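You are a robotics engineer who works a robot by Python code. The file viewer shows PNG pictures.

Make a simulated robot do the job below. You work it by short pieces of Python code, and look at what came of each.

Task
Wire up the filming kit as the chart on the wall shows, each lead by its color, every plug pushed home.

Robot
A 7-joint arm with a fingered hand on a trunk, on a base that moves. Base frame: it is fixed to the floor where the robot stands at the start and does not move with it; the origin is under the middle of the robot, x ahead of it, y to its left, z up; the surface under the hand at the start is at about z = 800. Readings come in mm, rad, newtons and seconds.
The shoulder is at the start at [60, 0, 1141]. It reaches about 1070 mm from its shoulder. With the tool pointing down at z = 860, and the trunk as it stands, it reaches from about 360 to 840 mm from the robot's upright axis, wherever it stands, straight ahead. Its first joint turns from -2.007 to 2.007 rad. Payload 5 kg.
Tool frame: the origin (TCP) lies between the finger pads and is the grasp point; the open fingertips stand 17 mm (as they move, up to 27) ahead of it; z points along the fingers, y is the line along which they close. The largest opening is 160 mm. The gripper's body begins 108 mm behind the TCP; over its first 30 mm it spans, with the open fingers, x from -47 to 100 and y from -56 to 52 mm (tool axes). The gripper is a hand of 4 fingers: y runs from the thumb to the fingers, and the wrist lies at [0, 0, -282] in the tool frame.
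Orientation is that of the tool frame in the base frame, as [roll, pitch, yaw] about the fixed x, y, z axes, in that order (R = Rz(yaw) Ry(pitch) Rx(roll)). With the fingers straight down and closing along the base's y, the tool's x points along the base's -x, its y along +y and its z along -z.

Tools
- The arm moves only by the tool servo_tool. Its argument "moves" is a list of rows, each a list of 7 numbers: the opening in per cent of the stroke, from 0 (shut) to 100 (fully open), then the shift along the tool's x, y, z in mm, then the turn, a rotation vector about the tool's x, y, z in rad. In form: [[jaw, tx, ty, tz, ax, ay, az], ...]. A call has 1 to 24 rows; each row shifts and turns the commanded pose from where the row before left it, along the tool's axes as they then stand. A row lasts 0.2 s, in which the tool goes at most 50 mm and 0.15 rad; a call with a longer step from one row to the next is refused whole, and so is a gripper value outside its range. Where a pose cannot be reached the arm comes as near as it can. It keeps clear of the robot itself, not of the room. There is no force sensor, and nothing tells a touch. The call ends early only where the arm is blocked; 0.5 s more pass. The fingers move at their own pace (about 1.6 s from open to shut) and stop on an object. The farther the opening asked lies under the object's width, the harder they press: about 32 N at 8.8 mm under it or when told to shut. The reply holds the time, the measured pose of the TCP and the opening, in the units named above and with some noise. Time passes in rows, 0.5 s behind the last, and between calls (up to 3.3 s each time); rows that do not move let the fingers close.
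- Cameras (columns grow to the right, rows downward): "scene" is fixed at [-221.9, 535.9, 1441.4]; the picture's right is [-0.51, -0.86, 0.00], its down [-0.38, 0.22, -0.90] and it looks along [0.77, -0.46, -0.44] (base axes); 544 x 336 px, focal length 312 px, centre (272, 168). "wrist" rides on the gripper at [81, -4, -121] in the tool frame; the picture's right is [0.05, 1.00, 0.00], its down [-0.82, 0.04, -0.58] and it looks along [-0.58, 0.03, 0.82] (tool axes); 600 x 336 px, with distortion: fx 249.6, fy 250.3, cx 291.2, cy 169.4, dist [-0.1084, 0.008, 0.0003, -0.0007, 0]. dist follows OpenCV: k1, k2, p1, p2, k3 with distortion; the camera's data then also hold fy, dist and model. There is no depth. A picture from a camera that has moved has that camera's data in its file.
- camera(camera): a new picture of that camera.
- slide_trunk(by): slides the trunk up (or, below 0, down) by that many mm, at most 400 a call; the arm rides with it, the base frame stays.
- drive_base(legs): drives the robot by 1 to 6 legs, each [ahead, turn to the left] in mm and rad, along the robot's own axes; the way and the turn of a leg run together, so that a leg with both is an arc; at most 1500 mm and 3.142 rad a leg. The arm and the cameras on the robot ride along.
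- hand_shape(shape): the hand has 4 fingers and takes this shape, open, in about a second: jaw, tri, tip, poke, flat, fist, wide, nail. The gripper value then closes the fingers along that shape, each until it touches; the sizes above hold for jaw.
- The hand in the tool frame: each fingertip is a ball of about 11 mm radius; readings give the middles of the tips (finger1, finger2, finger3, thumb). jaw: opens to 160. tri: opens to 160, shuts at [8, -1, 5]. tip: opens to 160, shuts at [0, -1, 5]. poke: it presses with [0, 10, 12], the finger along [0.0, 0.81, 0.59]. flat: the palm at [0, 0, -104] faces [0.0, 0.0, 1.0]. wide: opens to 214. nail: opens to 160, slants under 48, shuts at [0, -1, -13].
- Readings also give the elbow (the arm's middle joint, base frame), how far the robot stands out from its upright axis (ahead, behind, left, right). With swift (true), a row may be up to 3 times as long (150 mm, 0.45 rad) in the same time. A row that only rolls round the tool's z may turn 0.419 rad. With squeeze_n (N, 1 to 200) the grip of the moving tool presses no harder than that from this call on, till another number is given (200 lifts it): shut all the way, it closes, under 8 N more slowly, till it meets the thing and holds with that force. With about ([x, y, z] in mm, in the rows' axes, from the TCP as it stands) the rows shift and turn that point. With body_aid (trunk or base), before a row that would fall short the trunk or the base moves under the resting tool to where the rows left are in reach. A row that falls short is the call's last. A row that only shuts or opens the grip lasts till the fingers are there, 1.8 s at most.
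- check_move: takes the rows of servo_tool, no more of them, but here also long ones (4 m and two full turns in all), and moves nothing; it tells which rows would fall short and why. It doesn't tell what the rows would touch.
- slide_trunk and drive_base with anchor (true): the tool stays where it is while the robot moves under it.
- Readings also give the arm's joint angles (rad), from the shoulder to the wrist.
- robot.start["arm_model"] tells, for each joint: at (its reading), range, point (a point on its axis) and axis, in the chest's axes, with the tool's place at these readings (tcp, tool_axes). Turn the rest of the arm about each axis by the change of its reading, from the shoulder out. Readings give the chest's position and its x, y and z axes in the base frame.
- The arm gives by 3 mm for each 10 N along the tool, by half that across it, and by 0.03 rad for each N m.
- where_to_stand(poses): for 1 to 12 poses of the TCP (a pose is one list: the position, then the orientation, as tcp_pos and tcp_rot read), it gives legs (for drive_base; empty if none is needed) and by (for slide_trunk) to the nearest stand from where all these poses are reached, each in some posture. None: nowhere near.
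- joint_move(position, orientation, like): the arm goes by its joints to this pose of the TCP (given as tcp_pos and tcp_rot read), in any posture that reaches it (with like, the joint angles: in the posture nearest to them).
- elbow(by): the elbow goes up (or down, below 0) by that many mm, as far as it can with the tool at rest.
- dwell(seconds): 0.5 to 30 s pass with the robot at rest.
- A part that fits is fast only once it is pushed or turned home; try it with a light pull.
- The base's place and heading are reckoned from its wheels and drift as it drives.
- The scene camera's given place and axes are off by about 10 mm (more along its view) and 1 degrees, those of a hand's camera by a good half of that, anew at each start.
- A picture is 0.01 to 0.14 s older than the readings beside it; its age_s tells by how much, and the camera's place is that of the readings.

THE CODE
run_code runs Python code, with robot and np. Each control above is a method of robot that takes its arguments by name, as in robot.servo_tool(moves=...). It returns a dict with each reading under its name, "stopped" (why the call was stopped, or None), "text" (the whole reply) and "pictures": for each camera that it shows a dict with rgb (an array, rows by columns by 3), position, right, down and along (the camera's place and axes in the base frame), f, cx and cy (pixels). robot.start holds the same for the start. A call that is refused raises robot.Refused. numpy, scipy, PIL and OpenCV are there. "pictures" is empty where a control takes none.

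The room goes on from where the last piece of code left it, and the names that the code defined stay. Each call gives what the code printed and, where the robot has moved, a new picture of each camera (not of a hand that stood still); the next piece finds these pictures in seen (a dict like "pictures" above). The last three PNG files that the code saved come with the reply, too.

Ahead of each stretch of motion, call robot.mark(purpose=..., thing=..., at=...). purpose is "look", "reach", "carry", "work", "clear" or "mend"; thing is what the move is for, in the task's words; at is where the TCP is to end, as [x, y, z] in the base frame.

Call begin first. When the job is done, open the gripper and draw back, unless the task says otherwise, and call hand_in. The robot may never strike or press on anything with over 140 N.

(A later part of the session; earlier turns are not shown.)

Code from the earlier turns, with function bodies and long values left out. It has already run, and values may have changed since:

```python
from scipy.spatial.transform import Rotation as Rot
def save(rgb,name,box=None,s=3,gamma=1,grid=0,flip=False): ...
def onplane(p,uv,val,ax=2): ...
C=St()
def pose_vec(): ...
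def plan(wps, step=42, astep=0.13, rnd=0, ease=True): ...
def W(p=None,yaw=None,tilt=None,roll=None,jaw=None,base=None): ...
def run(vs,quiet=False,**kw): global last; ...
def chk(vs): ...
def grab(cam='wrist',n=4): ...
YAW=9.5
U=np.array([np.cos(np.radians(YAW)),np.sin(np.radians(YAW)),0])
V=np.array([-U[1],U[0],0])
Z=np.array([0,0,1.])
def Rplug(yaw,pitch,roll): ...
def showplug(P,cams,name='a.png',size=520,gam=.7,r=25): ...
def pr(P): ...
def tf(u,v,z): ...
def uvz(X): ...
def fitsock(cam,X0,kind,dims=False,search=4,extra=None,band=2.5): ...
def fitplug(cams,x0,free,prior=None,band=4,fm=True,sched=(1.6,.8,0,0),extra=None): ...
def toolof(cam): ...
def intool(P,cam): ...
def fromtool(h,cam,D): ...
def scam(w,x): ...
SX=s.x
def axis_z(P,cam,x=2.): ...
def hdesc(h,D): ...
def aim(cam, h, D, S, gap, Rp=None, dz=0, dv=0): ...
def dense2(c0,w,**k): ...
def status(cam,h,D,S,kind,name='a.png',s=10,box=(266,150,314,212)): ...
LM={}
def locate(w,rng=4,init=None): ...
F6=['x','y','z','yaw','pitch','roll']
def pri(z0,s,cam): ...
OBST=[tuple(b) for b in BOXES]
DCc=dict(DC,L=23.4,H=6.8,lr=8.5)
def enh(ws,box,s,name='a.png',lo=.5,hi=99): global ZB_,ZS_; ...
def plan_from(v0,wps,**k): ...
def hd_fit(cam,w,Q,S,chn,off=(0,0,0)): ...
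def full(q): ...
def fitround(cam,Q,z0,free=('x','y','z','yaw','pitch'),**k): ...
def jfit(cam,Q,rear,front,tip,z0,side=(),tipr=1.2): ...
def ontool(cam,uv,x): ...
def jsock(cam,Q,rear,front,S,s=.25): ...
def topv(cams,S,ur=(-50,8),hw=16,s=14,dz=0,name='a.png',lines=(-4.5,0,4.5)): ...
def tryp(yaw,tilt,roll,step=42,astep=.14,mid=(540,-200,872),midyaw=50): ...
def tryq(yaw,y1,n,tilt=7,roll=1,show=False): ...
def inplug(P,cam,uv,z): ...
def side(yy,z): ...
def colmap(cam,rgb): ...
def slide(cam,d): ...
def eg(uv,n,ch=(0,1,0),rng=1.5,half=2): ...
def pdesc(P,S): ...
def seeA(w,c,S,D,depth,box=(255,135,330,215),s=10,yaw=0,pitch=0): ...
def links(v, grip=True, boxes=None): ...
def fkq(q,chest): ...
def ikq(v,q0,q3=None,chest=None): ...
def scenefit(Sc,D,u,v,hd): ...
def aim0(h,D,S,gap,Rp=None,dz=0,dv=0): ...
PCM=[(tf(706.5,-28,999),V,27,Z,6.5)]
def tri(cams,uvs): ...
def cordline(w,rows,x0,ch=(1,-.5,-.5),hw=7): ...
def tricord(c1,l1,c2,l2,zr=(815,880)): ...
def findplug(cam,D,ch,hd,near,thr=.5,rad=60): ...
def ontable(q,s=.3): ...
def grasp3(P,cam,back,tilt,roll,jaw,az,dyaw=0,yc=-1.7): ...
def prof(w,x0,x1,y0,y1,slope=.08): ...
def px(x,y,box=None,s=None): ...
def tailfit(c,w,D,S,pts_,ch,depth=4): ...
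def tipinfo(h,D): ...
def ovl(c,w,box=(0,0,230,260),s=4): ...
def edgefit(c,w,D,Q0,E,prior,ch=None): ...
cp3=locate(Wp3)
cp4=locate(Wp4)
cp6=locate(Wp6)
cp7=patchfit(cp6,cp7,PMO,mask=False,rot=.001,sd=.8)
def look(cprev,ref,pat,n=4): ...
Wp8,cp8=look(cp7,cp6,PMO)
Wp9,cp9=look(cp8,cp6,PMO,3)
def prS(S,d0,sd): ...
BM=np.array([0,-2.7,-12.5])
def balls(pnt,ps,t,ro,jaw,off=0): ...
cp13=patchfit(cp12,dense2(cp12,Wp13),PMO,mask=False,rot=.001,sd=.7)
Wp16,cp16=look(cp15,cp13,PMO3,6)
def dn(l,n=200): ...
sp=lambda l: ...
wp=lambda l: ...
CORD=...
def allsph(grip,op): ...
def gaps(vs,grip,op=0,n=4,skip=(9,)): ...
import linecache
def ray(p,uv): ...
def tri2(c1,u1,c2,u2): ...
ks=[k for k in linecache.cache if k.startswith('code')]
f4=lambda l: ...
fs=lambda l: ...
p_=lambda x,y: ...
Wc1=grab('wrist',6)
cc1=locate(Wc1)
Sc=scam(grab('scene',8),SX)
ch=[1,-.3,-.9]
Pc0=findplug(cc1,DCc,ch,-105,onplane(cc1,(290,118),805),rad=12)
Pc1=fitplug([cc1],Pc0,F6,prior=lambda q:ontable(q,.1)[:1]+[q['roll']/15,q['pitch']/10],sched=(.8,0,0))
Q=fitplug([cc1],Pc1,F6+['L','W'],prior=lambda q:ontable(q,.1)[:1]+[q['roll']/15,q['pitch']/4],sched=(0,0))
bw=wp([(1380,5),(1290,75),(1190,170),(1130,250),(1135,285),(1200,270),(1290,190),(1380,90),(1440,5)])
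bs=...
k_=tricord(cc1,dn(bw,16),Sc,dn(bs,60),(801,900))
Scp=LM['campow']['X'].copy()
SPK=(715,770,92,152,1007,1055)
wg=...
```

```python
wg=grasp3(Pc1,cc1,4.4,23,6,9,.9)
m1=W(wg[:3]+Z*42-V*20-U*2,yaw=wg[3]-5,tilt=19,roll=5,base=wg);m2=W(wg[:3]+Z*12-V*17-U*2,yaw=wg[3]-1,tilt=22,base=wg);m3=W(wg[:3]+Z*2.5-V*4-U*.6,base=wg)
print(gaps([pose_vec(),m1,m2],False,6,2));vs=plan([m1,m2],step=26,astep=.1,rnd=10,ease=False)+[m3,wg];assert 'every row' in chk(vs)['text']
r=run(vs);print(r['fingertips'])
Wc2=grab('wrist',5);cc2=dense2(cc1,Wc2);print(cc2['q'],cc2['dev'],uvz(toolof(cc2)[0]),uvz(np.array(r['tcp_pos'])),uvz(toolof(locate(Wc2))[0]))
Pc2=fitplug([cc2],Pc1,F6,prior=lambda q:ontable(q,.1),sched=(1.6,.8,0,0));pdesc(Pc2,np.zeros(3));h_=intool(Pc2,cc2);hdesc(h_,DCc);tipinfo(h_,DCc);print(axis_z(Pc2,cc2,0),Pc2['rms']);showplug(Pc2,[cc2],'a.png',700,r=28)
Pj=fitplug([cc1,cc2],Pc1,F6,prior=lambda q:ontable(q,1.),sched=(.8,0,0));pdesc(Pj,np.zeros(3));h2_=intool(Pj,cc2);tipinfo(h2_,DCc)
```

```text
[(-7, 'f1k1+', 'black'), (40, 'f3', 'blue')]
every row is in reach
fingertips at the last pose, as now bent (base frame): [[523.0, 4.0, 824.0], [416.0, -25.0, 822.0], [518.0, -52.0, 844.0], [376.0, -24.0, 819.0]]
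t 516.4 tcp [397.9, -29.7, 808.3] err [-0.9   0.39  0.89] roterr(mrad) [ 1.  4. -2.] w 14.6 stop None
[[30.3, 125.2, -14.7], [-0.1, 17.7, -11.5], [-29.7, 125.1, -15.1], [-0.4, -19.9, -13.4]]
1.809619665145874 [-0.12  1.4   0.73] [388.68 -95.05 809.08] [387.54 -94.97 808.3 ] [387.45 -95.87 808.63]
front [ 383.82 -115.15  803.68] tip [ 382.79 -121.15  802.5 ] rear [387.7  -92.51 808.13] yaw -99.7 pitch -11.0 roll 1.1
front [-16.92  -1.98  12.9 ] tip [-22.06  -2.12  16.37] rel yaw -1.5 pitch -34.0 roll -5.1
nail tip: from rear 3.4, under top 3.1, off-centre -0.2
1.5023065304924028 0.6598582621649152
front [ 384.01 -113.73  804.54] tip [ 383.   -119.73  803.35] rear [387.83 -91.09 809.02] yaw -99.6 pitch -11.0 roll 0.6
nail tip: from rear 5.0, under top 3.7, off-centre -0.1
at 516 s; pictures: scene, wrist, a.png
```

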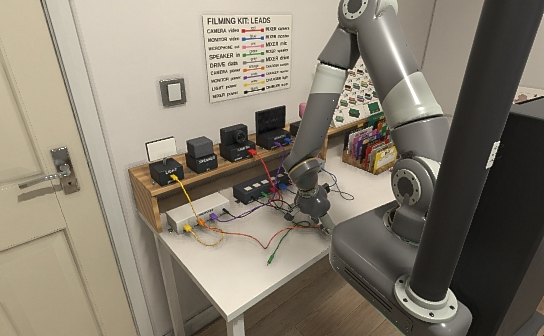

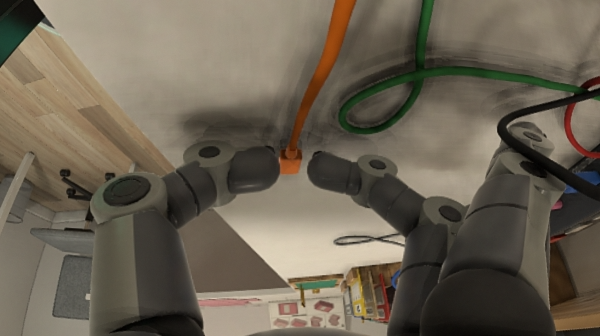

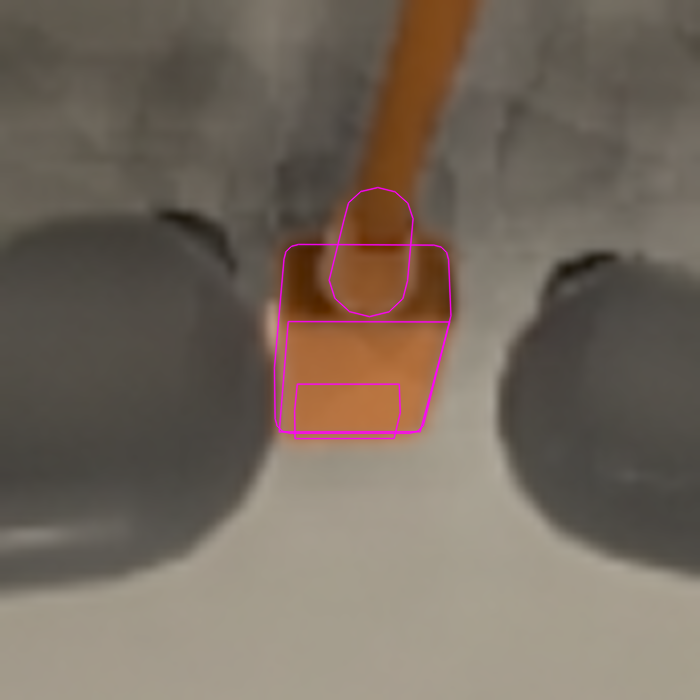

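```python
g2=W(C.p-Z*.3-V*.4,jaw=0)
r=run([g2,g2,g2],squeeze_n=17);print(r['fingertips'])
Wc3=grab('wrist',3);cc3=dense2(cc2,Wc3)
robot.mark(purpose='carry',thing='orange lead',at=list(tf(680,-5,986).round()))
r=run([W(g2[:3]+Z*7,base=g2),W(g2[:3]+Z*15-U*1,base=g2),W(g2[:3]+Z*27-U*3,base=g2)]);print(r['fingertips'])
Wc4=grab('wrist',5);cc4=dense2(cc3,Wc4);h0=((h_[0]+h2_[0])/2,h_[1])
for c_ in(cc3,cc4):
    P_=fitplug([c_],fromtool(h0,c_,DCc),F6,prior=pri(.2,.2,c_),sched=(1.6,.8,0,0));hc=intool(P_,c_);hdesc(hc,DCc);tipinfo(hc,DCc);print(P_['rms'],P_['sd'])
showplug(P_,[cc4],'b.png',700,r=28);enh([Wc2,Wc3,Wc4],(266,132,316,190),9)
```

```text
t 517.8 tcp [400.7, -31.5, 808.8] err [ 1.84 -1.01  1.69] roterr(mrad) [ 2.  3. -1.] w 2.1 stop None
[[29.6, 108.3, -1.9], [0.1, 11.5, -10.1], [-29.6, 105.6, -0.3], [0.2, -15.5, -12.7]]
t 518.8 tcp [396.3, -31.1, 835.3] err [ 0.4  -0.12  1.19] roterr(mrad) [3. 2. 1.] w 1.9 stop None
[[30.2, 104.5, -0.1], [0.1, 11.5, -10.1], [-30.4, 103.8, 0.9], [0.2, -15.5, -12.7]]
front [-15.1    0.47   9.42] tip [-20.54   0.86  12.36] rel yaw 4.1 pitch -28.4 roll 0.1
nail tip: from rear 6.7, under top 3.4, off-centre -1.1
0.6227512516111525 {'x': 0.67, 'y': 0.33, 'z': 0.21, 'yaw': 1.55, 'pitch': 0.38, 'roll': 1.8}
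front [-14.68  -0.99   8.65] tip [-20.21  -0.96  11.45] rel yaw 0.3 pitch -26.9 roll -1.1
nail tip: from rear 7.5, under top 3.4, off-centre -0.6
0.7196025906505389 {'x': 0.39, 'y': 0.27, 'z': 0.21, 'yaw': 0.95, 'pitch': 0.5, 'roll': 0.85}
at 519 s; pictures: scene, wrist, b.png, a.png
```

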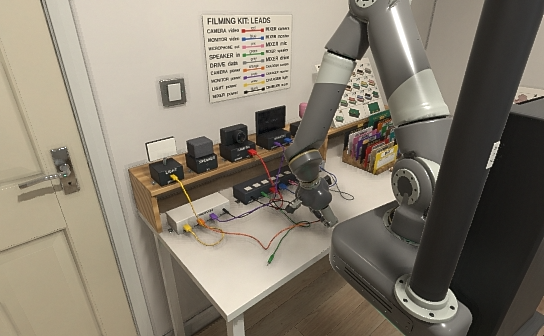

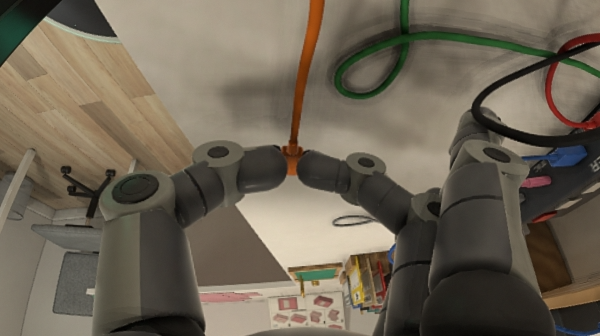

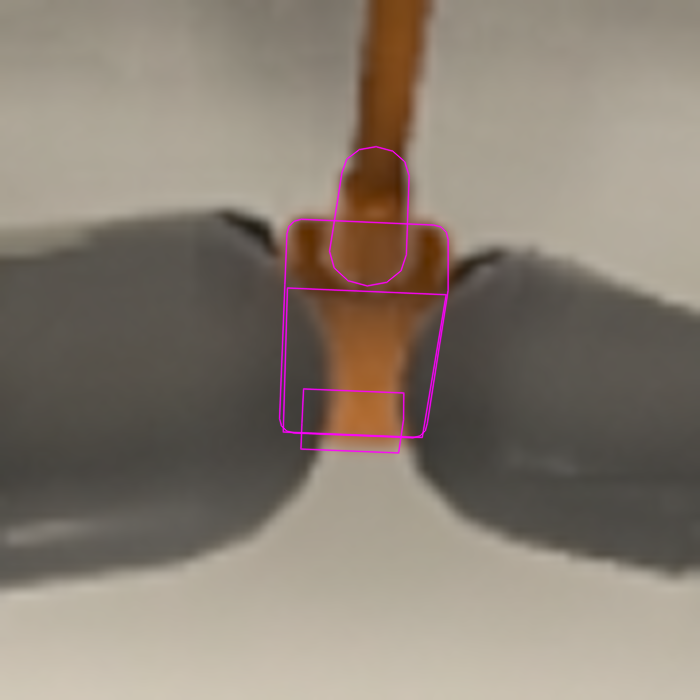

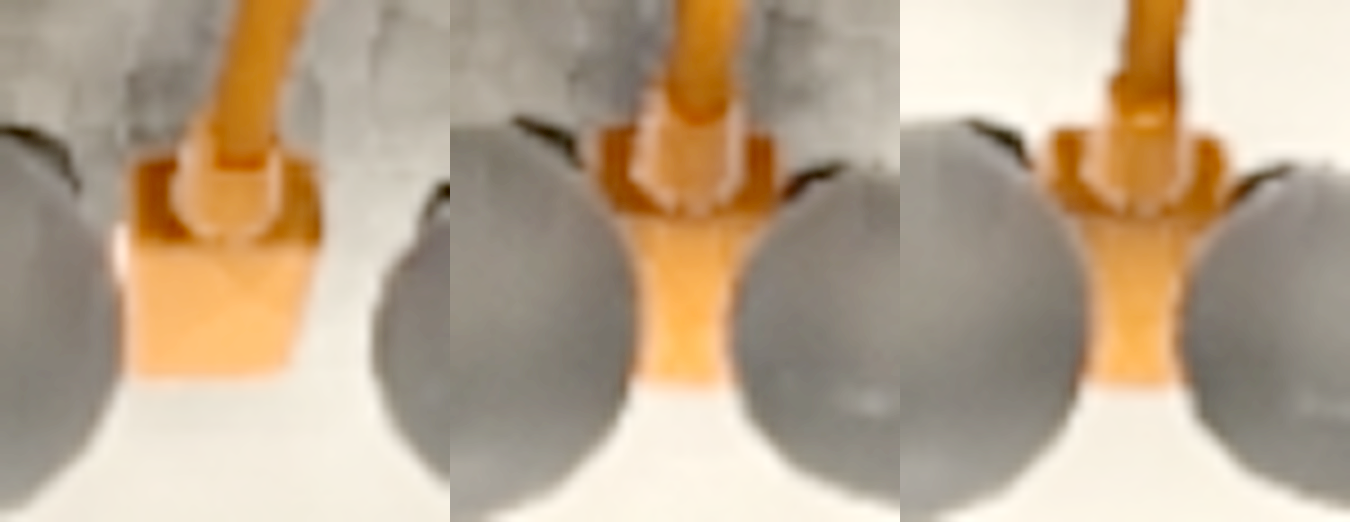

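```python
enh([cp3,cp4,Wc4],(266,132,316,190),9)
for c_ in(cp3,cp4,cp6,cp7,cp8,cp9): print(c_['rd']['fingertips'],c_['rd']['gripper_width'])
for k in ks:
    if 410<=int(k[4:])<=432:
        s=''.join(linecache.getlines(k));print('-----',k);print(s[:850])
```

```text
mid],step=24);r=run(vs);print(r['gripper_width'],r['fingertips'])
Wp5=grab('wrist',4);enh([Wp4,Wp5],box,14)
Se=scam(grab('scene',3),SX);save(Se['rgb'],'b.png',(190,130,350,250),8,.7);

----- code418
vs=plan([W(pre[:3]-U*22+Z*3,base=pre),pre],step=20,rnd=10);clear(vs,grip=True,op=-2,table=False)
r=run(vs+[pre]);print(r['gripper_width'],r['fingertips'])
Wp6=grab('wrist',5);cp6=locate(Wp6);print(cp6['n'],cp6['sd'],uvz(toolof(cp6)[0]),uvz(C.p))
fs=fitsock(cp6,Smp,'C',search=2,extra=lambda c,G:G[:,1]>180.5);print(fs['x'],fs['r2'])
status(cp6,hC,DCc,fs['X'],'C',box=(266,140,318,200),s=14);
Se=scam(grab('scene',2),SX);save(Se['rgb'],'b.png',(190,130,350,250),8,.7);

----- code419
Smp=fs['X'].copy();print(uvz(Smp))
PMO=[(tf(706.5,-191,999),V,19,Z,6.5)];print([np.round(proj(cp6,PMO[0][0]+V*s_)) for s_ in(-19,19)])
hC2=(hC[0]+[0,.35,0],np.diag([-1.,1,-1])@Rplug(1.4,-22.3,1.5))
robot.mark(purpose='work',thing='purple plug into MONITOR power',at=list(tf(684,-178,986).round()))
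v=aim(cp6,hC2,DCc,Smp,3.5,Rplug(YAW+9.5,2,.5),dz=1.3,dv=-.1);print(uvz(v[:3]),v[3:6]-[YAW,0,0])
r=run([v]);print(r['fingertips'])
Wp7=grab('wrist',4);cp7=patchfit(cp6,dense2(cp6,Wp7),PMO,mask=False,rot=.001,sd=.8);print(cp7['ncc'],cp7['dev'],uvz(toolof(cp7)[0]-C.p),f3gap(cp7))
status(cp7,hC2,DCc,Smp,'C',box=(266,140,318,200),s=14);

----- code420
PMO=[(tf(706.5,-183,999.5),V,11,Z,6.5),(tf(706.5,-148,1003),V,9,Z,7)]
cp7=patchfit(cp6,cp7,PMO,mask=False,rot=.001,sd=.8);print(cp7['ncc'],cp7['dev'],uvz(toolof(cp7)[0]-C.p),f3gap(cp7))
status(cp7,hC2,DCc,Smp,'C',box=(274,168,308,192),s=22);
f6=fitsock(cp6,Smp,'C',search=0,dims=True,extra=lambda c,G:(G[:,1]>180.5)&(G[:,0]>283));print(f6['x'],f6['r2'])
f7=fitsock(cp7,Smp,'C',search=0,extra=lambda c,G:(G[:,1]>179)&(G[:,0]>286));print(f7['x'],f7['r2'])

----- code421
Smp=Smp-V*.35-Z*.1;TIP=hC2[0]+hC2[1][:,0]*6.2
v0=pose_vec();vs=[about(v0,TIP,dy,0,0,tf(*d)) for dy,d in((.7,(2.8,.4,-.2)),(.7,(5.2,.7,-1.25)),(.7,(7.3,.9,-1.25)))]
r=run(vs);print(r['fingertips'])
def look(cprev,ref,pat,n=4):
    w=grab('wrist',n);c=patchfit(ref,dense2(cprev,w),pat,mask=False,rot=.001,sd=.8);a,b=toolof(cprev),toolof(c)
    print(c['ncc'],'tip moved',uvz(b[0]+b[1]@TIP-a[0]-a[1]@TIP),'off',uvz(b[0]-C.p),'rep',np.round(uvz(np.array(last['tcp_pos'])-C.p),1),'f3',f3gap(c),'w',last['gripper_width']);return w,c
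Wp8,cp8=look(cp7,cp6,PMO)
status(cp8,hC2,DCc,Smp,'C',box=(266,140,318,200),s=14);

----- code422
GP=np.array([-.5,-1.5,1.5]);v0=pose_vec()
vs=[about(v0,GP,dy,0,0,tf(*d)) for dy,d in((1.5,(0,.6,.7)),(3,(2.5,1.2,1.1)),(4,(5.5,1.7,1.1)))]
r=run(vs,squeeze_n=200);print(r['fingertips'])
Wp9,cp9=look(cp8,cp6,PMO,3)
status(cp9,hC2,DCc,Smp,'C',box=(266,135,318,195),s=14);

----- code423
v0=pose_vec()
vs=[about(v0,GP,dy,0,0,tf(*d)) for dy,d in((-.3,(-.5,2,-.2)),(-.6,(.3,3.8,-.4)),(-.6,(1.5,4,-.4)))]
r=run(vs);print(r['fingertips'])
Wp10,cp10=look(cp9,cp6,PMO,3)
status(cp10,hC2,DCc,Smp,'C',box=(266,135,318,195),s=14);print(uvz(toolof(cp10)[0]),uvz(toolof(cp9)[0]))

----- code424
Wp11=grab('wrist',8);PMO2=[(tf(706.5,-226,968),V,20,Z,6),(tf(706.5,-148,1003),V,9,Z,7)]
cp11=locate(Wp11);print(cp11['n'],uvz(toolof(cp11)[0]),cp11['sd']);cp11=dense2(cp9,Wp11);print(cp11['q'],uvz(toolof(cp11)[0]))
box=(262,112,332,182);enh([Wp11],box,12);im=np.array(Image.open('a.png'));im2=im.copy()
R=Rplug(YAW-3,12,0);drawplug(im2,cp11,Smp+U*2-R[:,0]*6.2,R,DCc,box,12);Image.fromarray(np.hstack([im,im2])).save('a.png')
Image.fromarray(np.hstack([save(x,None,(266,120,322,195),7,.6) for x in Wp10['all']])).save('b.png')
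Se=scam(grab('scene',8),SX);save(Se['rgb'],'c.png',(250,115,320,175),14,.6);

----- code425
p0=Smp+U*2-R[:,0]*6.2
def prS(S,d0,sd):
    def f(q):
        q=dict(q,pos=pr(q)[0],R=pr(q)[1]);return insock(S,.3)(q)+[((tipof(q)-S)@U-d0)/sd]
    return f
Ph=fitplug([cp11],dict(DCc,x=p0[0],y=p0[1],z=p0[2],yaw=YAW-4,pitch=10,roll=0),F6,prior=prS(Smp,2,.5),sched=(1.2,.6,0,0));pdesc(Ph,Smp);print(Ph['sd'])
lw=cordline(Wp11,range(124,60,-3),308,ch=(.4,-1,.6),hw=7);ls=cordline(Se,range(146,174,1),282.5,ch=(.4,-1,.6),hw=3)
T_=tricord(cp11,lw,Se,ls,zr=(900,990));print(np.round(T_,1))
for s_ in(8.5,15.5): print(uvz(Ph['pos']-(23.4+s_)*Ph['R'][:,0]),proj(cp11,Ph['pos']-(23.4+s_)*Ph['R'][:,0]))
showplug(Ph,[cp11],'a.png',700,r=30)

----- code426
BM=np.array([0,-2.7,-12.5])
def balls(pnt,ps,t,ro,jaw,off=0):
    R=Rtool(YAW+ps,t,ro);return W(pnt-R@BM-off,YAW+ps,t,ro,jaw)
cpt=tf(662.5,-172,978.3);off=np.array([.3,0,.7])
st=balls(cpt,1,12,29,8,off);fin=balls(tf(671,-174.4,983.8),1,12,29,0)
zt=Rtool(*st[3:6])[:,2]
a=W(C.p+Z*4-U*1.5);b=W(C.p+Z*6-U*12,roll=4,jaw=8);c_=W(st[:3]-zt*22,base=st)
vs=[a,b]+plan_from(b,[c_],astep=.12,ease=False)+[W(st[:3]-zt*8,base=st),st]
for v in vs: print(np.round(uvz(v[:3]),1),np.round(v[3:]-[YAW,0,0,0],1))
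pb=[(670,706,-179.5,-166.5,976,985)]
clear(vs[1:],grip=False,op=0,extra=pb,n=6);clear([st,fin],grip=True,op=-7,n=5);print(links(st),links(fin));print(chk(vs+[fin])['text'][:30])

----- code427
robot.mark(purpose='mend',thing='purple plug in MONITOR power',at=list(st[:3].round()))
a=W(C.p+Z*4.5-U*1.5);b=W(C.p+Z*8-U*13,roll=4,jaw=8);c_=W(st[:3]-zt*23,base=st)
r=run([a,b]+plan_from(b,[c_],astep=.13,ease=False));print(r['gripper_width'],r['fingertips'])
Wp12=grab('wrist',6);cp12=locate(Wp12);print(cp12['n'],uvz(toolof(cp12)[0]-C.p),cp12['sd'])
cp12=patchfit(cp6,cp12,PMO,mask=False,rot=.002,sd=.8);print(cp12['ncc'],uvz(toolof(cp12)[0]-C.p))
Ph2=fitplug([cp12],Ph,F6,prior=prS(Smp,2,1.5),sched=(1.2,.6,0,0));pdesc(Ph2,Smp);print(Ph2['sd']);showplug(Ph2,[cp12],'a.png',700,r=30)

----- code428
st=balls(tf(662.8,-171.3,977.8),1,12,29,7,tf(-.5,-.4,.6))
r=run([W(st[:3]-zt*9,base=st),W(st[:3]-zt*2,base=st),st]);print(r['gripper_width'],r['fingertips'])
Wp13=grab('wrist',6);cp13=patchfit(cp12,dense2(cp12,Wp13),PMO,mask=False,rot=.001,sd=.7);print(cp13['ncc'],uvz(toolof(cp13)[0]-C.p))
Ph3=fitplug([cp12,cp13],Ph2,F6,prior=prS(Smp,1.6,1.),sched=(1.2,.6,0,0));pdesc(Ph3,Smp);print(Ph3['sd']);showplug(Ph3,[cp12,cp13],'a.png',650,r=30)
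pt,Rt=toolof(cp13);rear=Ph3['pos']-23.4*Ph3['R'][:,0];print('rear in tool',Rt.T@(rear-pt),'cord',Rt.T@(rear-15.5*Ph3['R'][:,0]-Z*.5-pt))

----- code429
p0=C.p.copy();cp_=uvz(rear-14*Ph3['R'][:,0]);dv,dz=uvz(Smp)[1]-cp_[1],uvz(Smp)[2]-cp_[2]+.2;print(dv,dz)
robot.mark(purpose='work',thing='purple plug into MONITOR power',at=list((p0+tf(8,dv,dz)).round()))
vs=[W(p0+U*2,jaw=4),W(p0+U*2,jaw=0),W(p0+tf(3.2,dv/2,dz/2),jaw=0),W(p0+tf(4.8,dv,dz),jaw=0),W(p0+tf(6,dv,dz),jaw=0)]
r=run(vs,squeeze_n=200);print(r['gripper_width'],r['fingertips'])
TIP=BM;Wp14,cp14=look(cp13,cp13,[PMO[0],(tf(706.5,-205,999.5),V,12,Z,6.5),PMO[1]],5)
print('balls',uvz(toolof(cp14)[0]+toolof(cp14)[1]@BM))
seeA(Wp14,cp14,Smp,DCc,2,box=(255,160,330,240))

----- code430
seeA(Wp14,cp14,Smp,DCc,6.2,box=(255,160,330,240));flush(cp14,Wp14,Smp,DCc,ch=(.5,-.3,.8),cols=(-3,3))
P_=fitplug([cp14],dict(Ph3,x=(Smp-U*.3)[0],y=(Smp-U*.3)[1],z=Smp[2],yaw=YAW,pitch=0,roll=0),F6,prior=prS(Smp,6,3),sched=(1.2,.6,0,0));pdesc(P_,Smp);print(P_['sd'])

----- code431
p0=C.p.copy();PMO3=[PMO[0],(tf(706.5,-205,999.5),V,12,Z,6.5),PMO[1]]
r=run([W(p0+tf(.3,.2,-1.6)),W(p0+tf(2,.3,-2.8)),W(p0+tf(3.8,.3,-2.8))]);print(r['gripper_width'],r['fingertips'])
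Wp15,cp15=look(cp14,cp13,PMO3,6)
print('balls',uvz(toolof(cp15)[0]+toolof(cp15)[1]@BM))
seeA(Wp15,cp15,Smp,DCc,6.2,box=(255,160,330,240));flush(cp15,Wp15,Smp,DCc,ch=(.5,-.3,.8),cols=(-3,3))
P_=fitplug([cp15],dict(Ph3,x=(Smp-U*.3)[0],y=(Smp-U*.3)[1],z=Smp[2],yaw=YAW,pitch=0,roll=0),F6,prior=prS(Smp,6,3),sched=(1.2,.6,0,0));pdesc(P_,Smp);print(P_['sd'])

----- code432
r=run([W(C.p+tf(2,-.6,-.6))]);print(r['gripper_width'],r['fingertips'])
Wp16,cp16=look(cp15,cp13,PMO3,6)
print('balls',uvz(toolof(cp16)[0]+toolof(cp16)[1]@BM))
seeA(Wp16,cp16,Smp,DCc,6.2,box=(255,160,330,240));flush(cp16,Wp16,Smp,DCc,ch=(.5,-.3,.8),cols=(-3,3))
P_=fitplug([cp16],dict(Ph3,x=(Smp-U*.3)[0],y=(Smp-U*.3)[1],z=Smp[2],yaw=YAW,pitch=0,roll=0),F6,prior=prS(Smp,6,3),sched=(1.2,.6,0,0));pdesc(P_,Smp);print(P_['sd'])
at 519 s; pictures: a.png
```

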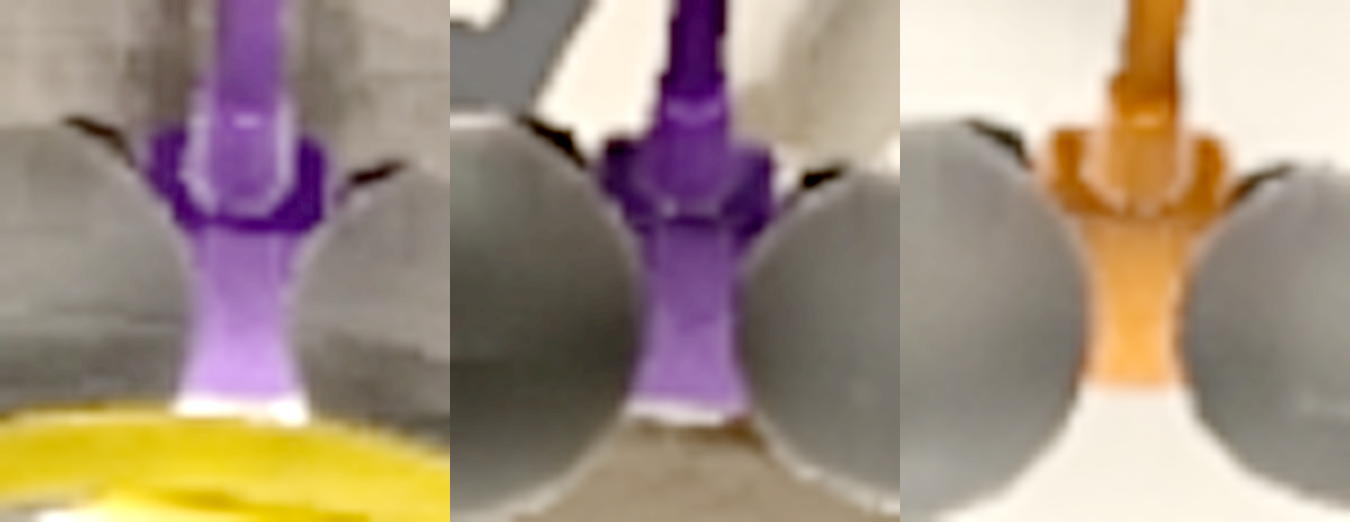

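```python
print(uvz(toolof(cc2)[0]),uvz(toolof(cc3)[0]),cc3['q'])
def frear(d,s,cam):
    def f(Q):
        Q=dict(Q);Q['pos'],Q['R']=pr(Q);h=intool(Q,cam);q=h[1].T@(np.array([-.5,-1.7,1.5])-h[0]);y,p,r=Rot.from_matrix(np.diag([-1.,1,-1])@h[1]).as_euler('ZYX',degrees=True);return [(q[0]+Q['L']-d)/s,y/.7,r/1.]
    return f
P_=fitplug([cc3],fromtool(hc,cc3,DCc),F6,prior=lambda q:ontable(q,.1)[:1]+frear(5,9,cc3)(q),sched=(1.,.6,0,0));pdesc(P_,np.zeros(3));h3=intool(P_,cc3);hdesc(h3,DCc);tipinfo(h3,DCc)
for d_ in(4,5,6):
    P_=fitplug([cc4],fromtool(hc,cc4,DCc),F6,prior=frear(d_,.1,cc4),sched=(.8,0,0));h_=intool(P_,cc4);hdesc(h_,DCc);tipinfo(h_,DCc);print(P_['rms'])
    if d_==5: hc=h_
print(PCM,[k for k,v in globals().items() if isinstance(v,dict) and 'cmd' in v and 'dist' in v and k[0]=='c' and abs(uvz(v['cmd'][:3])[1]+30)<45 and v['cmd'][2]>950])
Sc=scam(grab('scene',8),SX);save(Sc['rgb'],'a.png',(170,120,350,270),7,.8,grid=10)
```

```text
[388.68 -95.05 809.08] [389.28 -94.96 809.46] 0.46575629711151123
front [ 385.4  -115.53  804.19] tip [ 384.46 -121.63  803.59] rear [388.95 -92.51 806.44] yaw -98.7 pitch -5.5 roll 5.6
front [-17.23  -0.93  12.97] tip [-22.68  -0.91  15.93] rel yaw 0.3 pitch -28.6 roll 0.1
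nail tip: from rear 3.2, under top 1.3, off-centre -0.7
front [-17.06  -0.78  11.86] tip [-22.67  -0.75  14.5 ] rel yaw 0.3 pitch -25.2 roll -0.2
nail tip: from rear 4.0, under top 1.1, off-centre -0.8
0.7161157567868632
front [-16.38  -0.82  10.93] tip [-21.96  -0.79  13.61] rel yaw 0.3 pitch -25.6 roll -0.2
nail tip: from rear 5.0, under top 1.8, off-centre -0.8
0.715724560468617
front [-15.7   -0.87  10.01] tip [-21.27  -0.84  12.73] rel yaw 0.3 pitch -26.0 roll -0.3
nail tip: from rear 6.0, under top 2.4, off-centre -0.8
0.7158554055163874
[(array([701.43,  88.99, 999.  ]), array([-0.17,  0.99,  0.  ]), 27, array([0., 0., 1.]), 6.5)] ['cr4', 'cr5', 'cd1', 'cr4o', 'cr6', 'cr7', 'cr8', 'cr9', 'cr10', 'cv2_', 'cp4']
at 519 s; pictures: a.png
```

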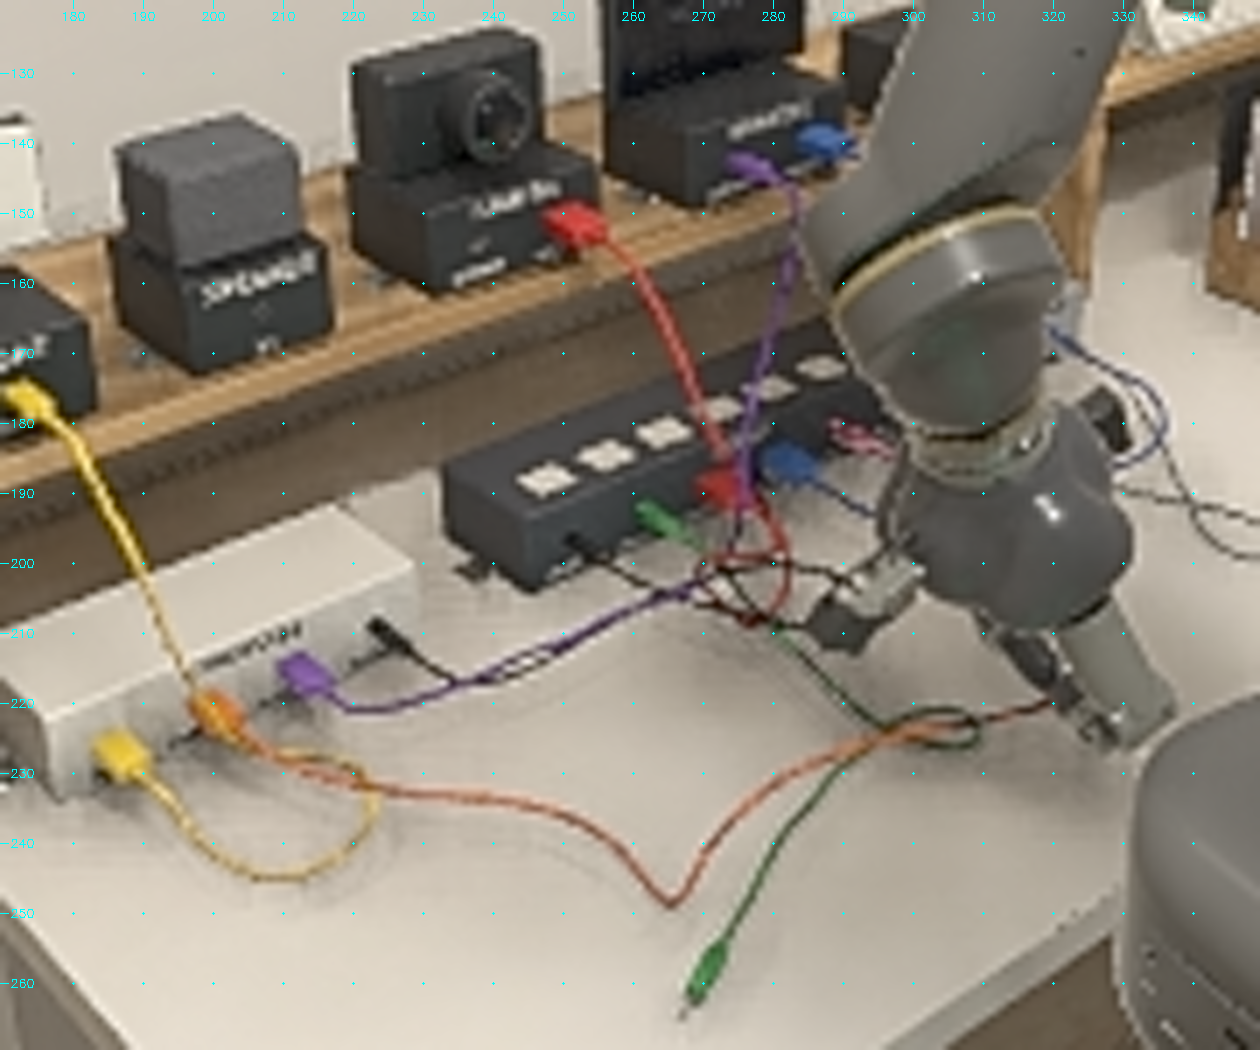

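```python
OBST[22]=(677.8,706.7,-64,-43.7,977.8,989)
CORD['red']=dn([(678,-54,983.3),(668,-54,983),(650,-56,977),(630,-60,962),(605,-66,930),(590,-72,900)]);CORD['redrel']=dn([(678,-52,984.5),(668,-52,984.5)])
Rr=np.diag([-1.,1,-1])@Rplug(0.3,-26.5,0);hc=(np.array([-16.6,-1.1,11.4]),Rr);tipinfo(hc,DCc)
for ps,ro,dep in((8,0,0),(9,0,2),(9,2,2),(10,1,3)):
    v=aim0(hc,DCc,Scp,-dep,Rplug(YAW+ps,1,ro));print(ps,ro,dep,np.round(uvz(v[:3]),1),gaps(v,True,2))
res=[]
for t in(12,20,30,40,48):
  for ro in(-10,-5,0,5,10):
    for ps in(2,4,6,8):
        v=balls(tf(668.5,-1.9,981.5),ps,t,ro,0);g=gaps(v,True,-3,3);res.append((g[0][0],t,ro,ps,g))
for r_ in sorted(res,key=lambda t:-t[0])[:12]: print(r_)
print(uvz(toolof(cp16)[0]+toolof(cp16)[1]@BM),cp16['rd']['fingertips'])
save(cp16['rgb'],'a.png',None,2.5,.7);save(cp13['rgb'],'b.png',None,2.5,.7)
```

```text
nail tip: from rear 4.6, under top 1.7, off-centre -0.5
8 0 0 [680.4  -4.3 985.7] [(0, 'f3', 7), (2, 'th+', 22), (5, 'thk1', 'redrel'), (7, 'thk1', 'red')]
9 0 2 [682.5  -4.5 985.7] [(-1, 'f3', 7), (2, 'th+', 22), (5, 'thk1', 'redrel'), (7, 'thk1', 'red')]
9 2 2 [682.5  -4.6 985.7] [(-1, 'f3', 7), (0, 'thk1', 22), (3, 'thk1', 'redrel'), (5, 'thk1', 'red')]
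10 1 3 [683.5  -4.8 985.7] [(0, 'f3', 7), (1, 'th+', 22), (4, 'thk1', 'redrel'), (6, 'thk1', 'red')]
(2, 48, -10, 6, [(2, 'thk1', 22), (4, 'thk1', 'redrel'), (5, 'f3', 3)])
(1, 40, -10, 6, [(1, 'f3', 3), (2, 'thk1', 22), (4, 'f3', 7)])
(1, 40, -10, 8, [(1, 'thk1', 22), (2, 'f3', 3), (4, 'thk1', 'redrel')])
(1, 40, -5, 6, [(1, 'thk1', 22), (2, 'thk1+', 'redrel'), (4, 'f3', 7)])
(1, 48, -10, 4, [(1, 'f3', 7), (3, 'thk1', 22), (4, 'thk1', 'redrel')])
(1, 48, -10, 8, [(1, 'thk1', 22), (4, 'thk1', 'redrel'), (6, 'thk1', 'red')])
(1, 48, -5, 4, [(1, 'f3', 7), (2, 'thk1', 22), (2, 'thk1+', 'redrel')])
(1, 48, -5, 6, [(1, 'thk1', 22), (1, 'thk1+', 'redrel'), (3, 'thk1+', 'red')])
(0, 30, -5, 4, [(0, 'f3', 7), (1, 'thk1', 22), (3, 'f3', 3)])
(0, 30, -5, 6, [(0, 'thk1', 22), (3, 'f3', 3), (3, 'f3', 7)])
(0, 30, 0, 4, [(0, 'f3', 7), (0, 'thk1', 22), (0, 'thk1+', 'redrel')])
(0, 40, -10, 4, [(0, 'f3', 3), (0, 'f3', 7), (3, 'thk1', 22)])
[ 667.76 -175.08  980.61] [[29.6, 96.7, 5.0], [0.2, 7.6, -14.0], [-29.8, 95.0, 5.1], [-0.2, -10.6, -15.2]]
at 519 s; pictures: a.png, b.png
```

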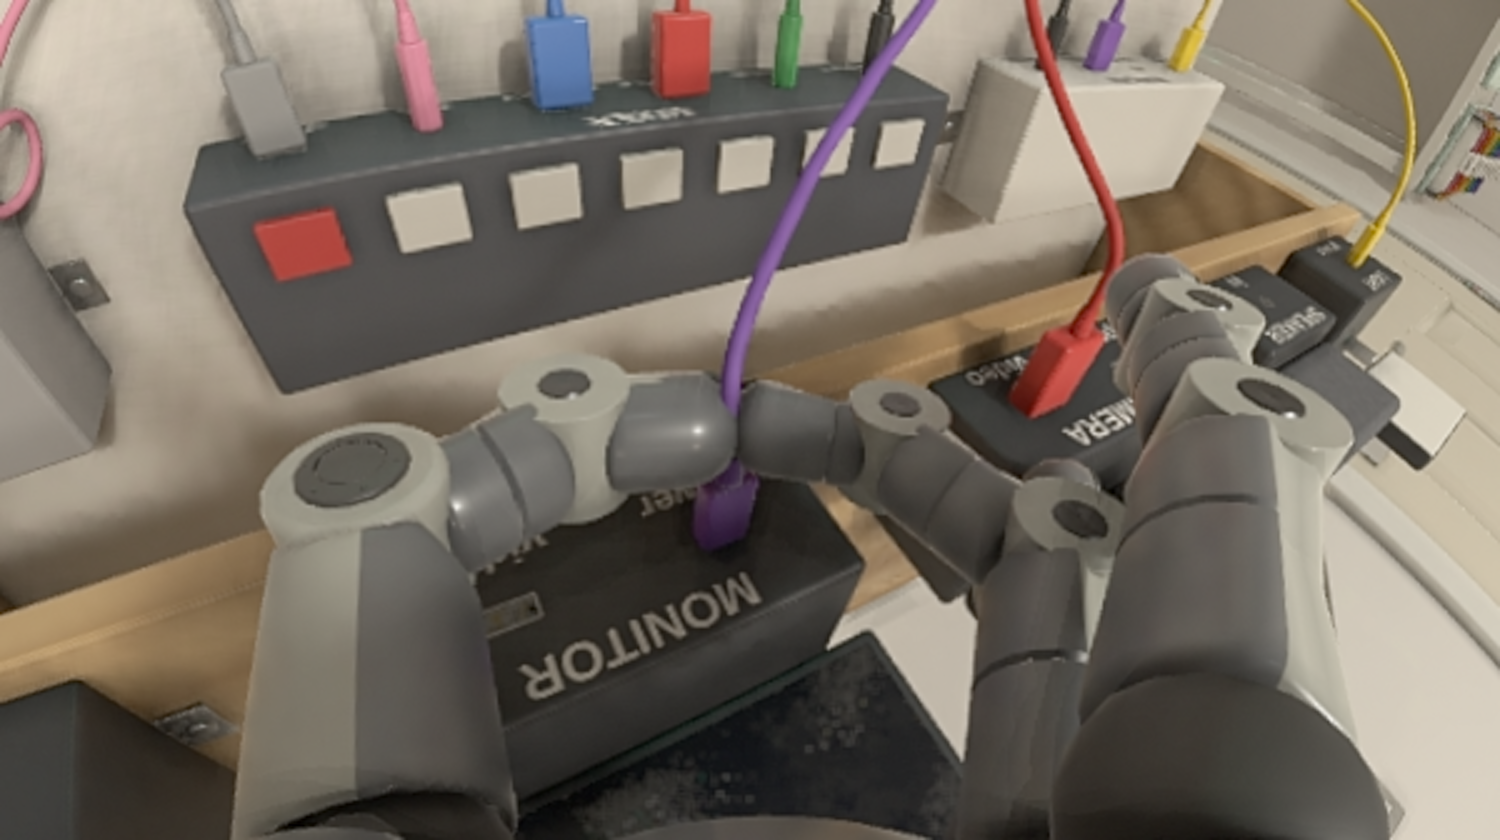

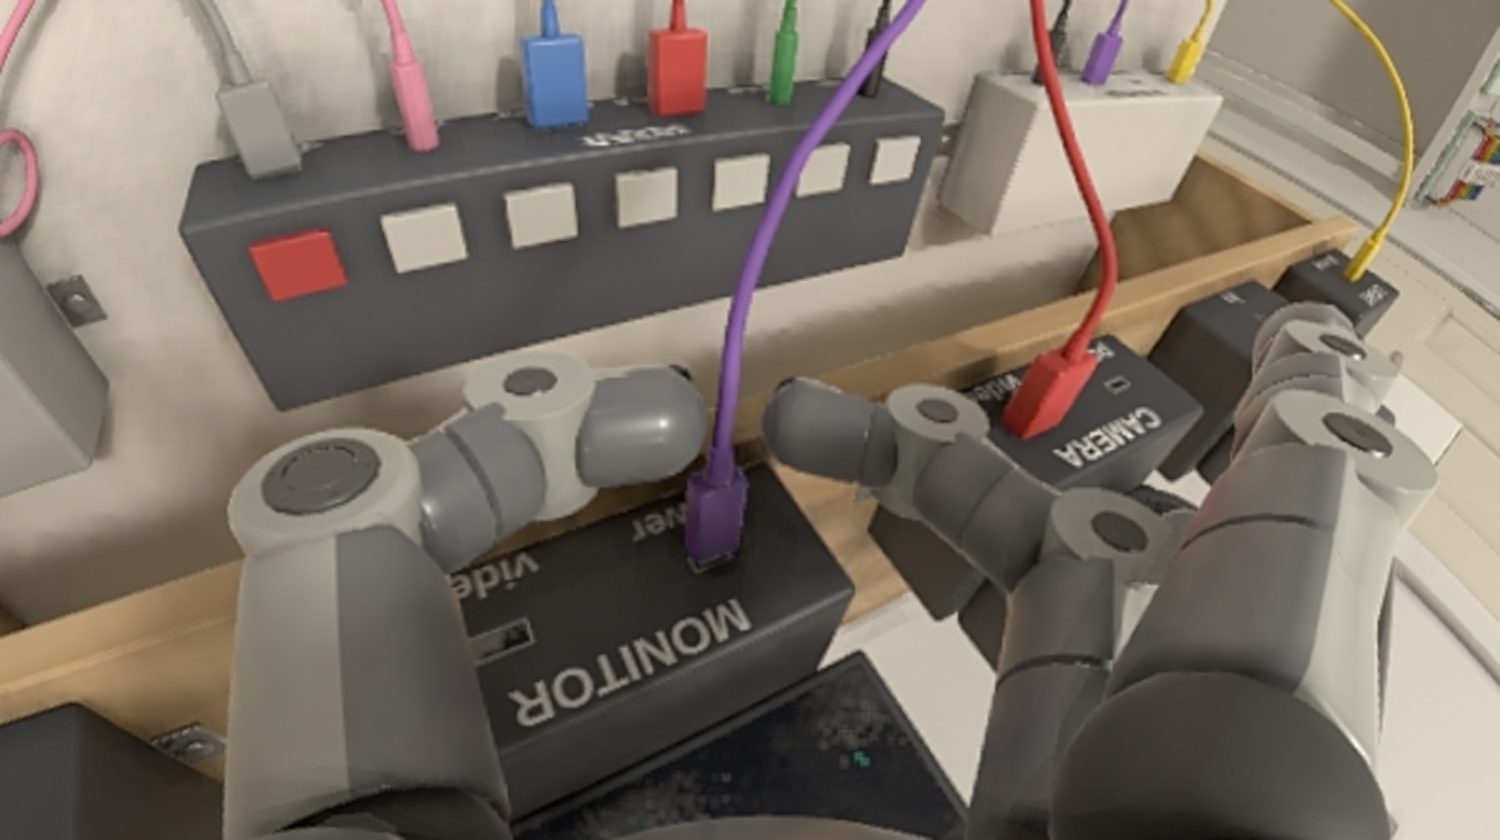

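```python
pre=aim0(hc,DCc,Scp,16,Rplug(YAW+8.5,1,0),dz=3)
wps=[W(tf(380,-102,895),YAW-98,18,6),W(tf(425,-70,975),YAW-65,15,4),W(tf(540,-10,1005),YAW-10,22,2),W(pre[:3]-U*30+Z*5,base=pre)]
vs=plan(wps,rnd=45,step=36,astep=.12);print(len(vs),gaps([pose_vec()]+vs+[pre],True,2));assert 'every row' in chk(vs+[pre])['text']
r=run(vs);print(r['fingertips'])
Wc5=grab('wrist',6);cc5=locate(Wc5);print(cc5['n'],cc5['sd'],uvz(toolof(cc5)[0]-C.p));enh([Wc4,Wc5],(266,132,316,200),11)
Sc=scam(grab('scene',4),SX);save(Sc['rgb'],'b.png',(170,120,350,270),7,.8,grid=10)
```

```text
18 [(-3, 'f1', 'black'), (8, 'thk1', 'redrel'), (10, 'th+', 22), (10, 'thk1', 'red')]
every row is in reach
fingertips at the last pose, as now bent (base frame): [[599.0, 195.0, 976.0], [648.0, 113.0, 999.0], [650.0, 211.0, 1003.0], [655.0, 86.0, 1001.0]]
t 522.7 tcp [625.3, 99.2, 993.2] err [-1.77  1.29 -0.19] roterr(mrad) [ 4.  1. -2.] w 1.9 stop None
[[30.2, 104.5, -0.1], [0.1, 11.5, -10.1], [-30.4, 103.8, 0.9], [0.2, -15.5, -12.7]]
8 [0.46 0.31 0.39] [-2.13  0.19  0.07]
at 523 s; pictures: scene, wrist, a.png, b.png
```

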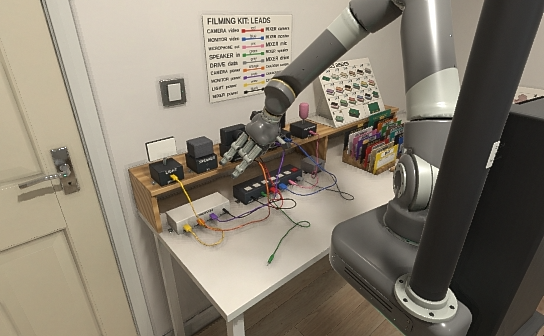

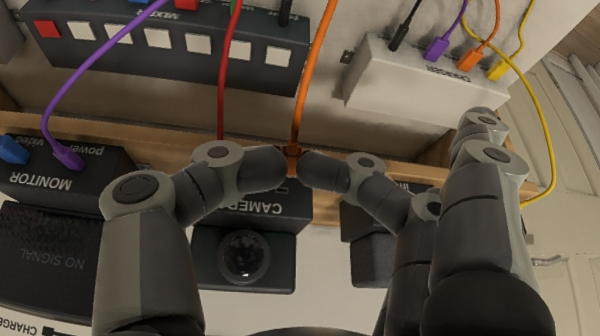

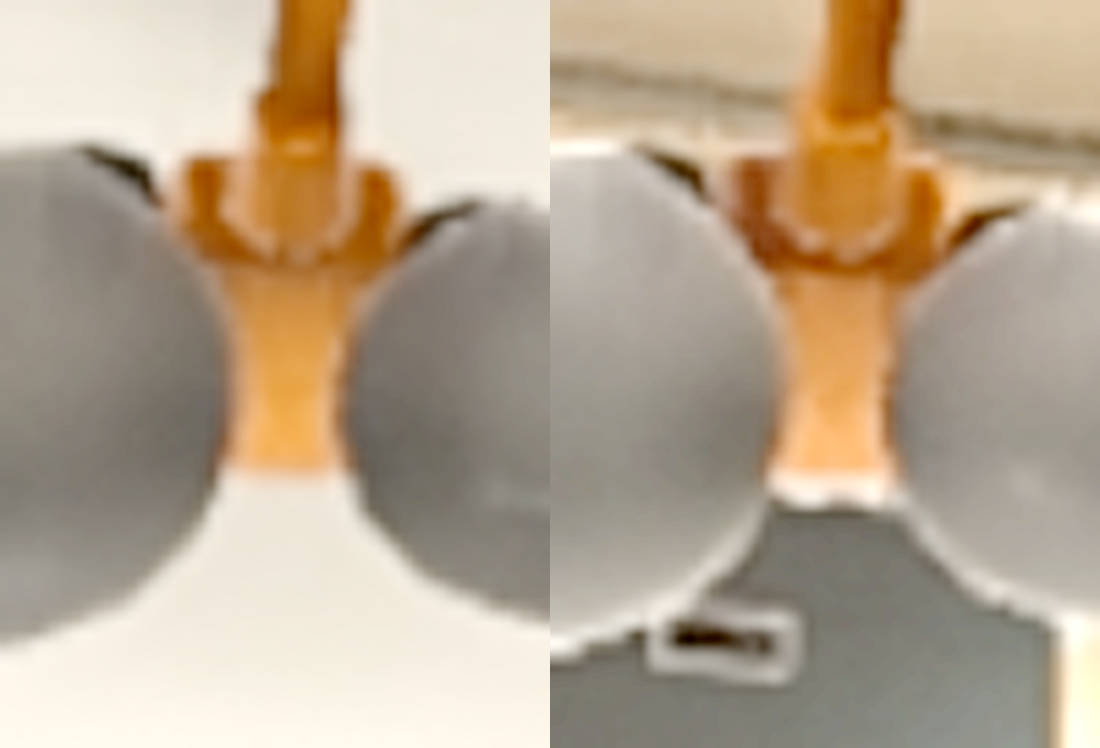

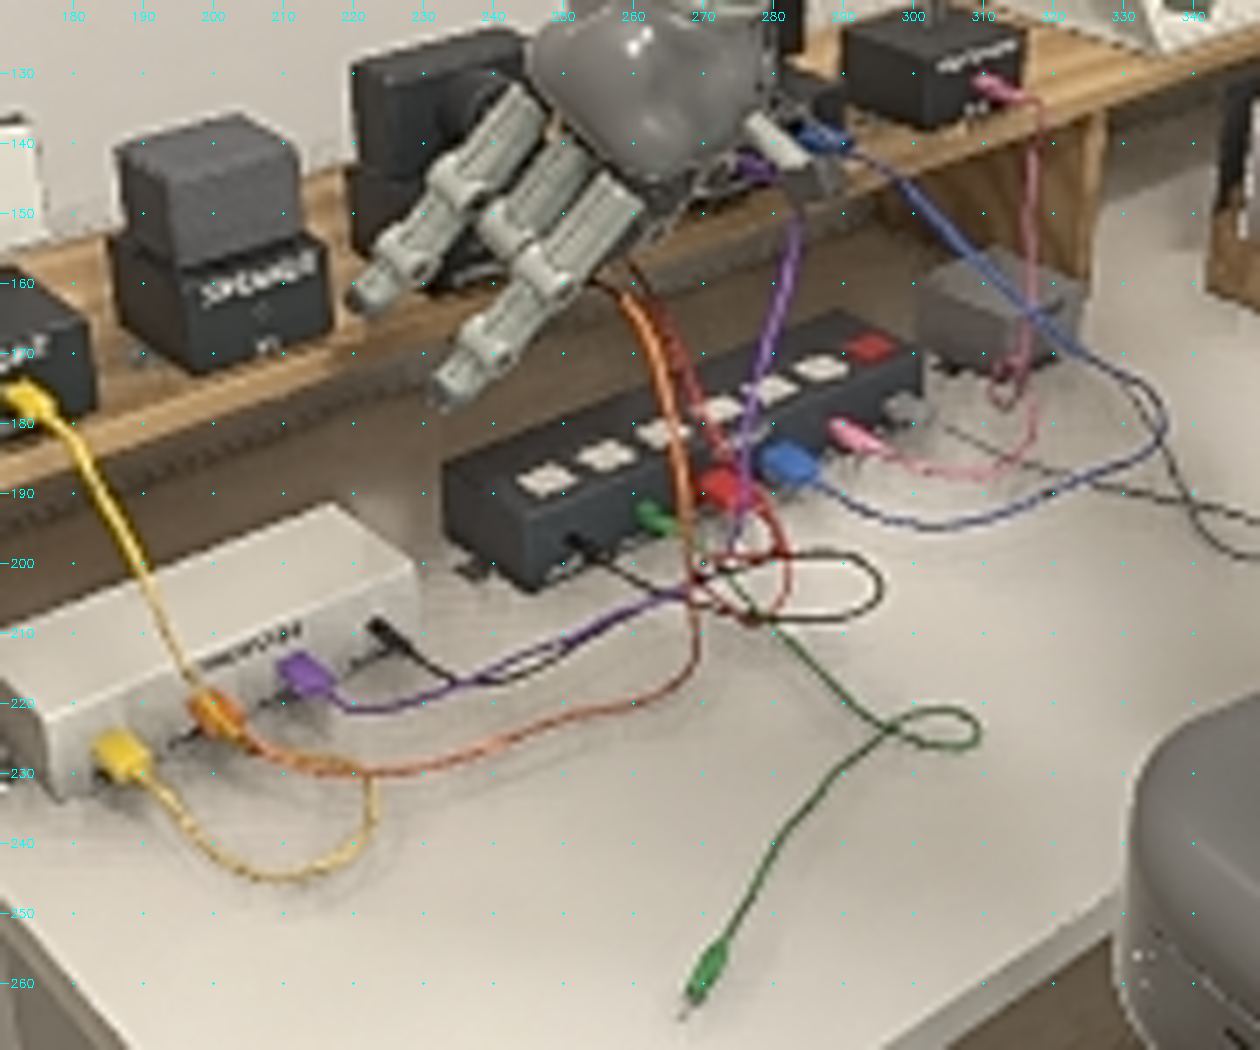

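```python
f5=fitsock(cc5,Scp,'C',search=2,extra=lambda c,G:G[:,1]>186.5);print(uvz(f5['X']),f5['r2'])
v=aim(cc5,hc,DCc,f5['X'],14,Rplug(YAW+8.5,1,0),dz=2.5);print(uvz(v[:3]),v[3:6]-[YAW,0,0])
r=run(plan([v],step=18,ease=False))
Wc6=grab('wrist',8);cc6=locate(Wc6);print(cc6['n'],cc6['sd'],uvz(toolof(cc6)[0]-C.p))
f6=fitsock(cc6,f5['X'],'C',search=1.5,extra=lambda c,G:G[:,1]>178.5);print(uvz(f6['X']),f6['r2'])
status(cc6,hc,DCc,f6['X'],'C',box=(266,138,318,200),s=13);
```

```text
[706.53  -2.24 983.16] 0.5969879769617472
[668.74  -7.2  987.69] [ 8.29 27.59 -0.09]
t 523.6 tcp [659.6, 104.6, 988.8] err [-1.15  1.32  1.11] roterr(mrad) [ 5. -2. -1.] w 1.9 stop None
3 [0.38 0.29 0.34] [-1.49  1.16 -0.55]
[706.53  -1.99 983.09] 0.5850606572039851
tip - socket (u,v,z) [-13.19  -1.45   1.83] yaw 8.3 pitch 1.3 roll -0.2
at 524 s; pictures: scene, wrist, a.png
```

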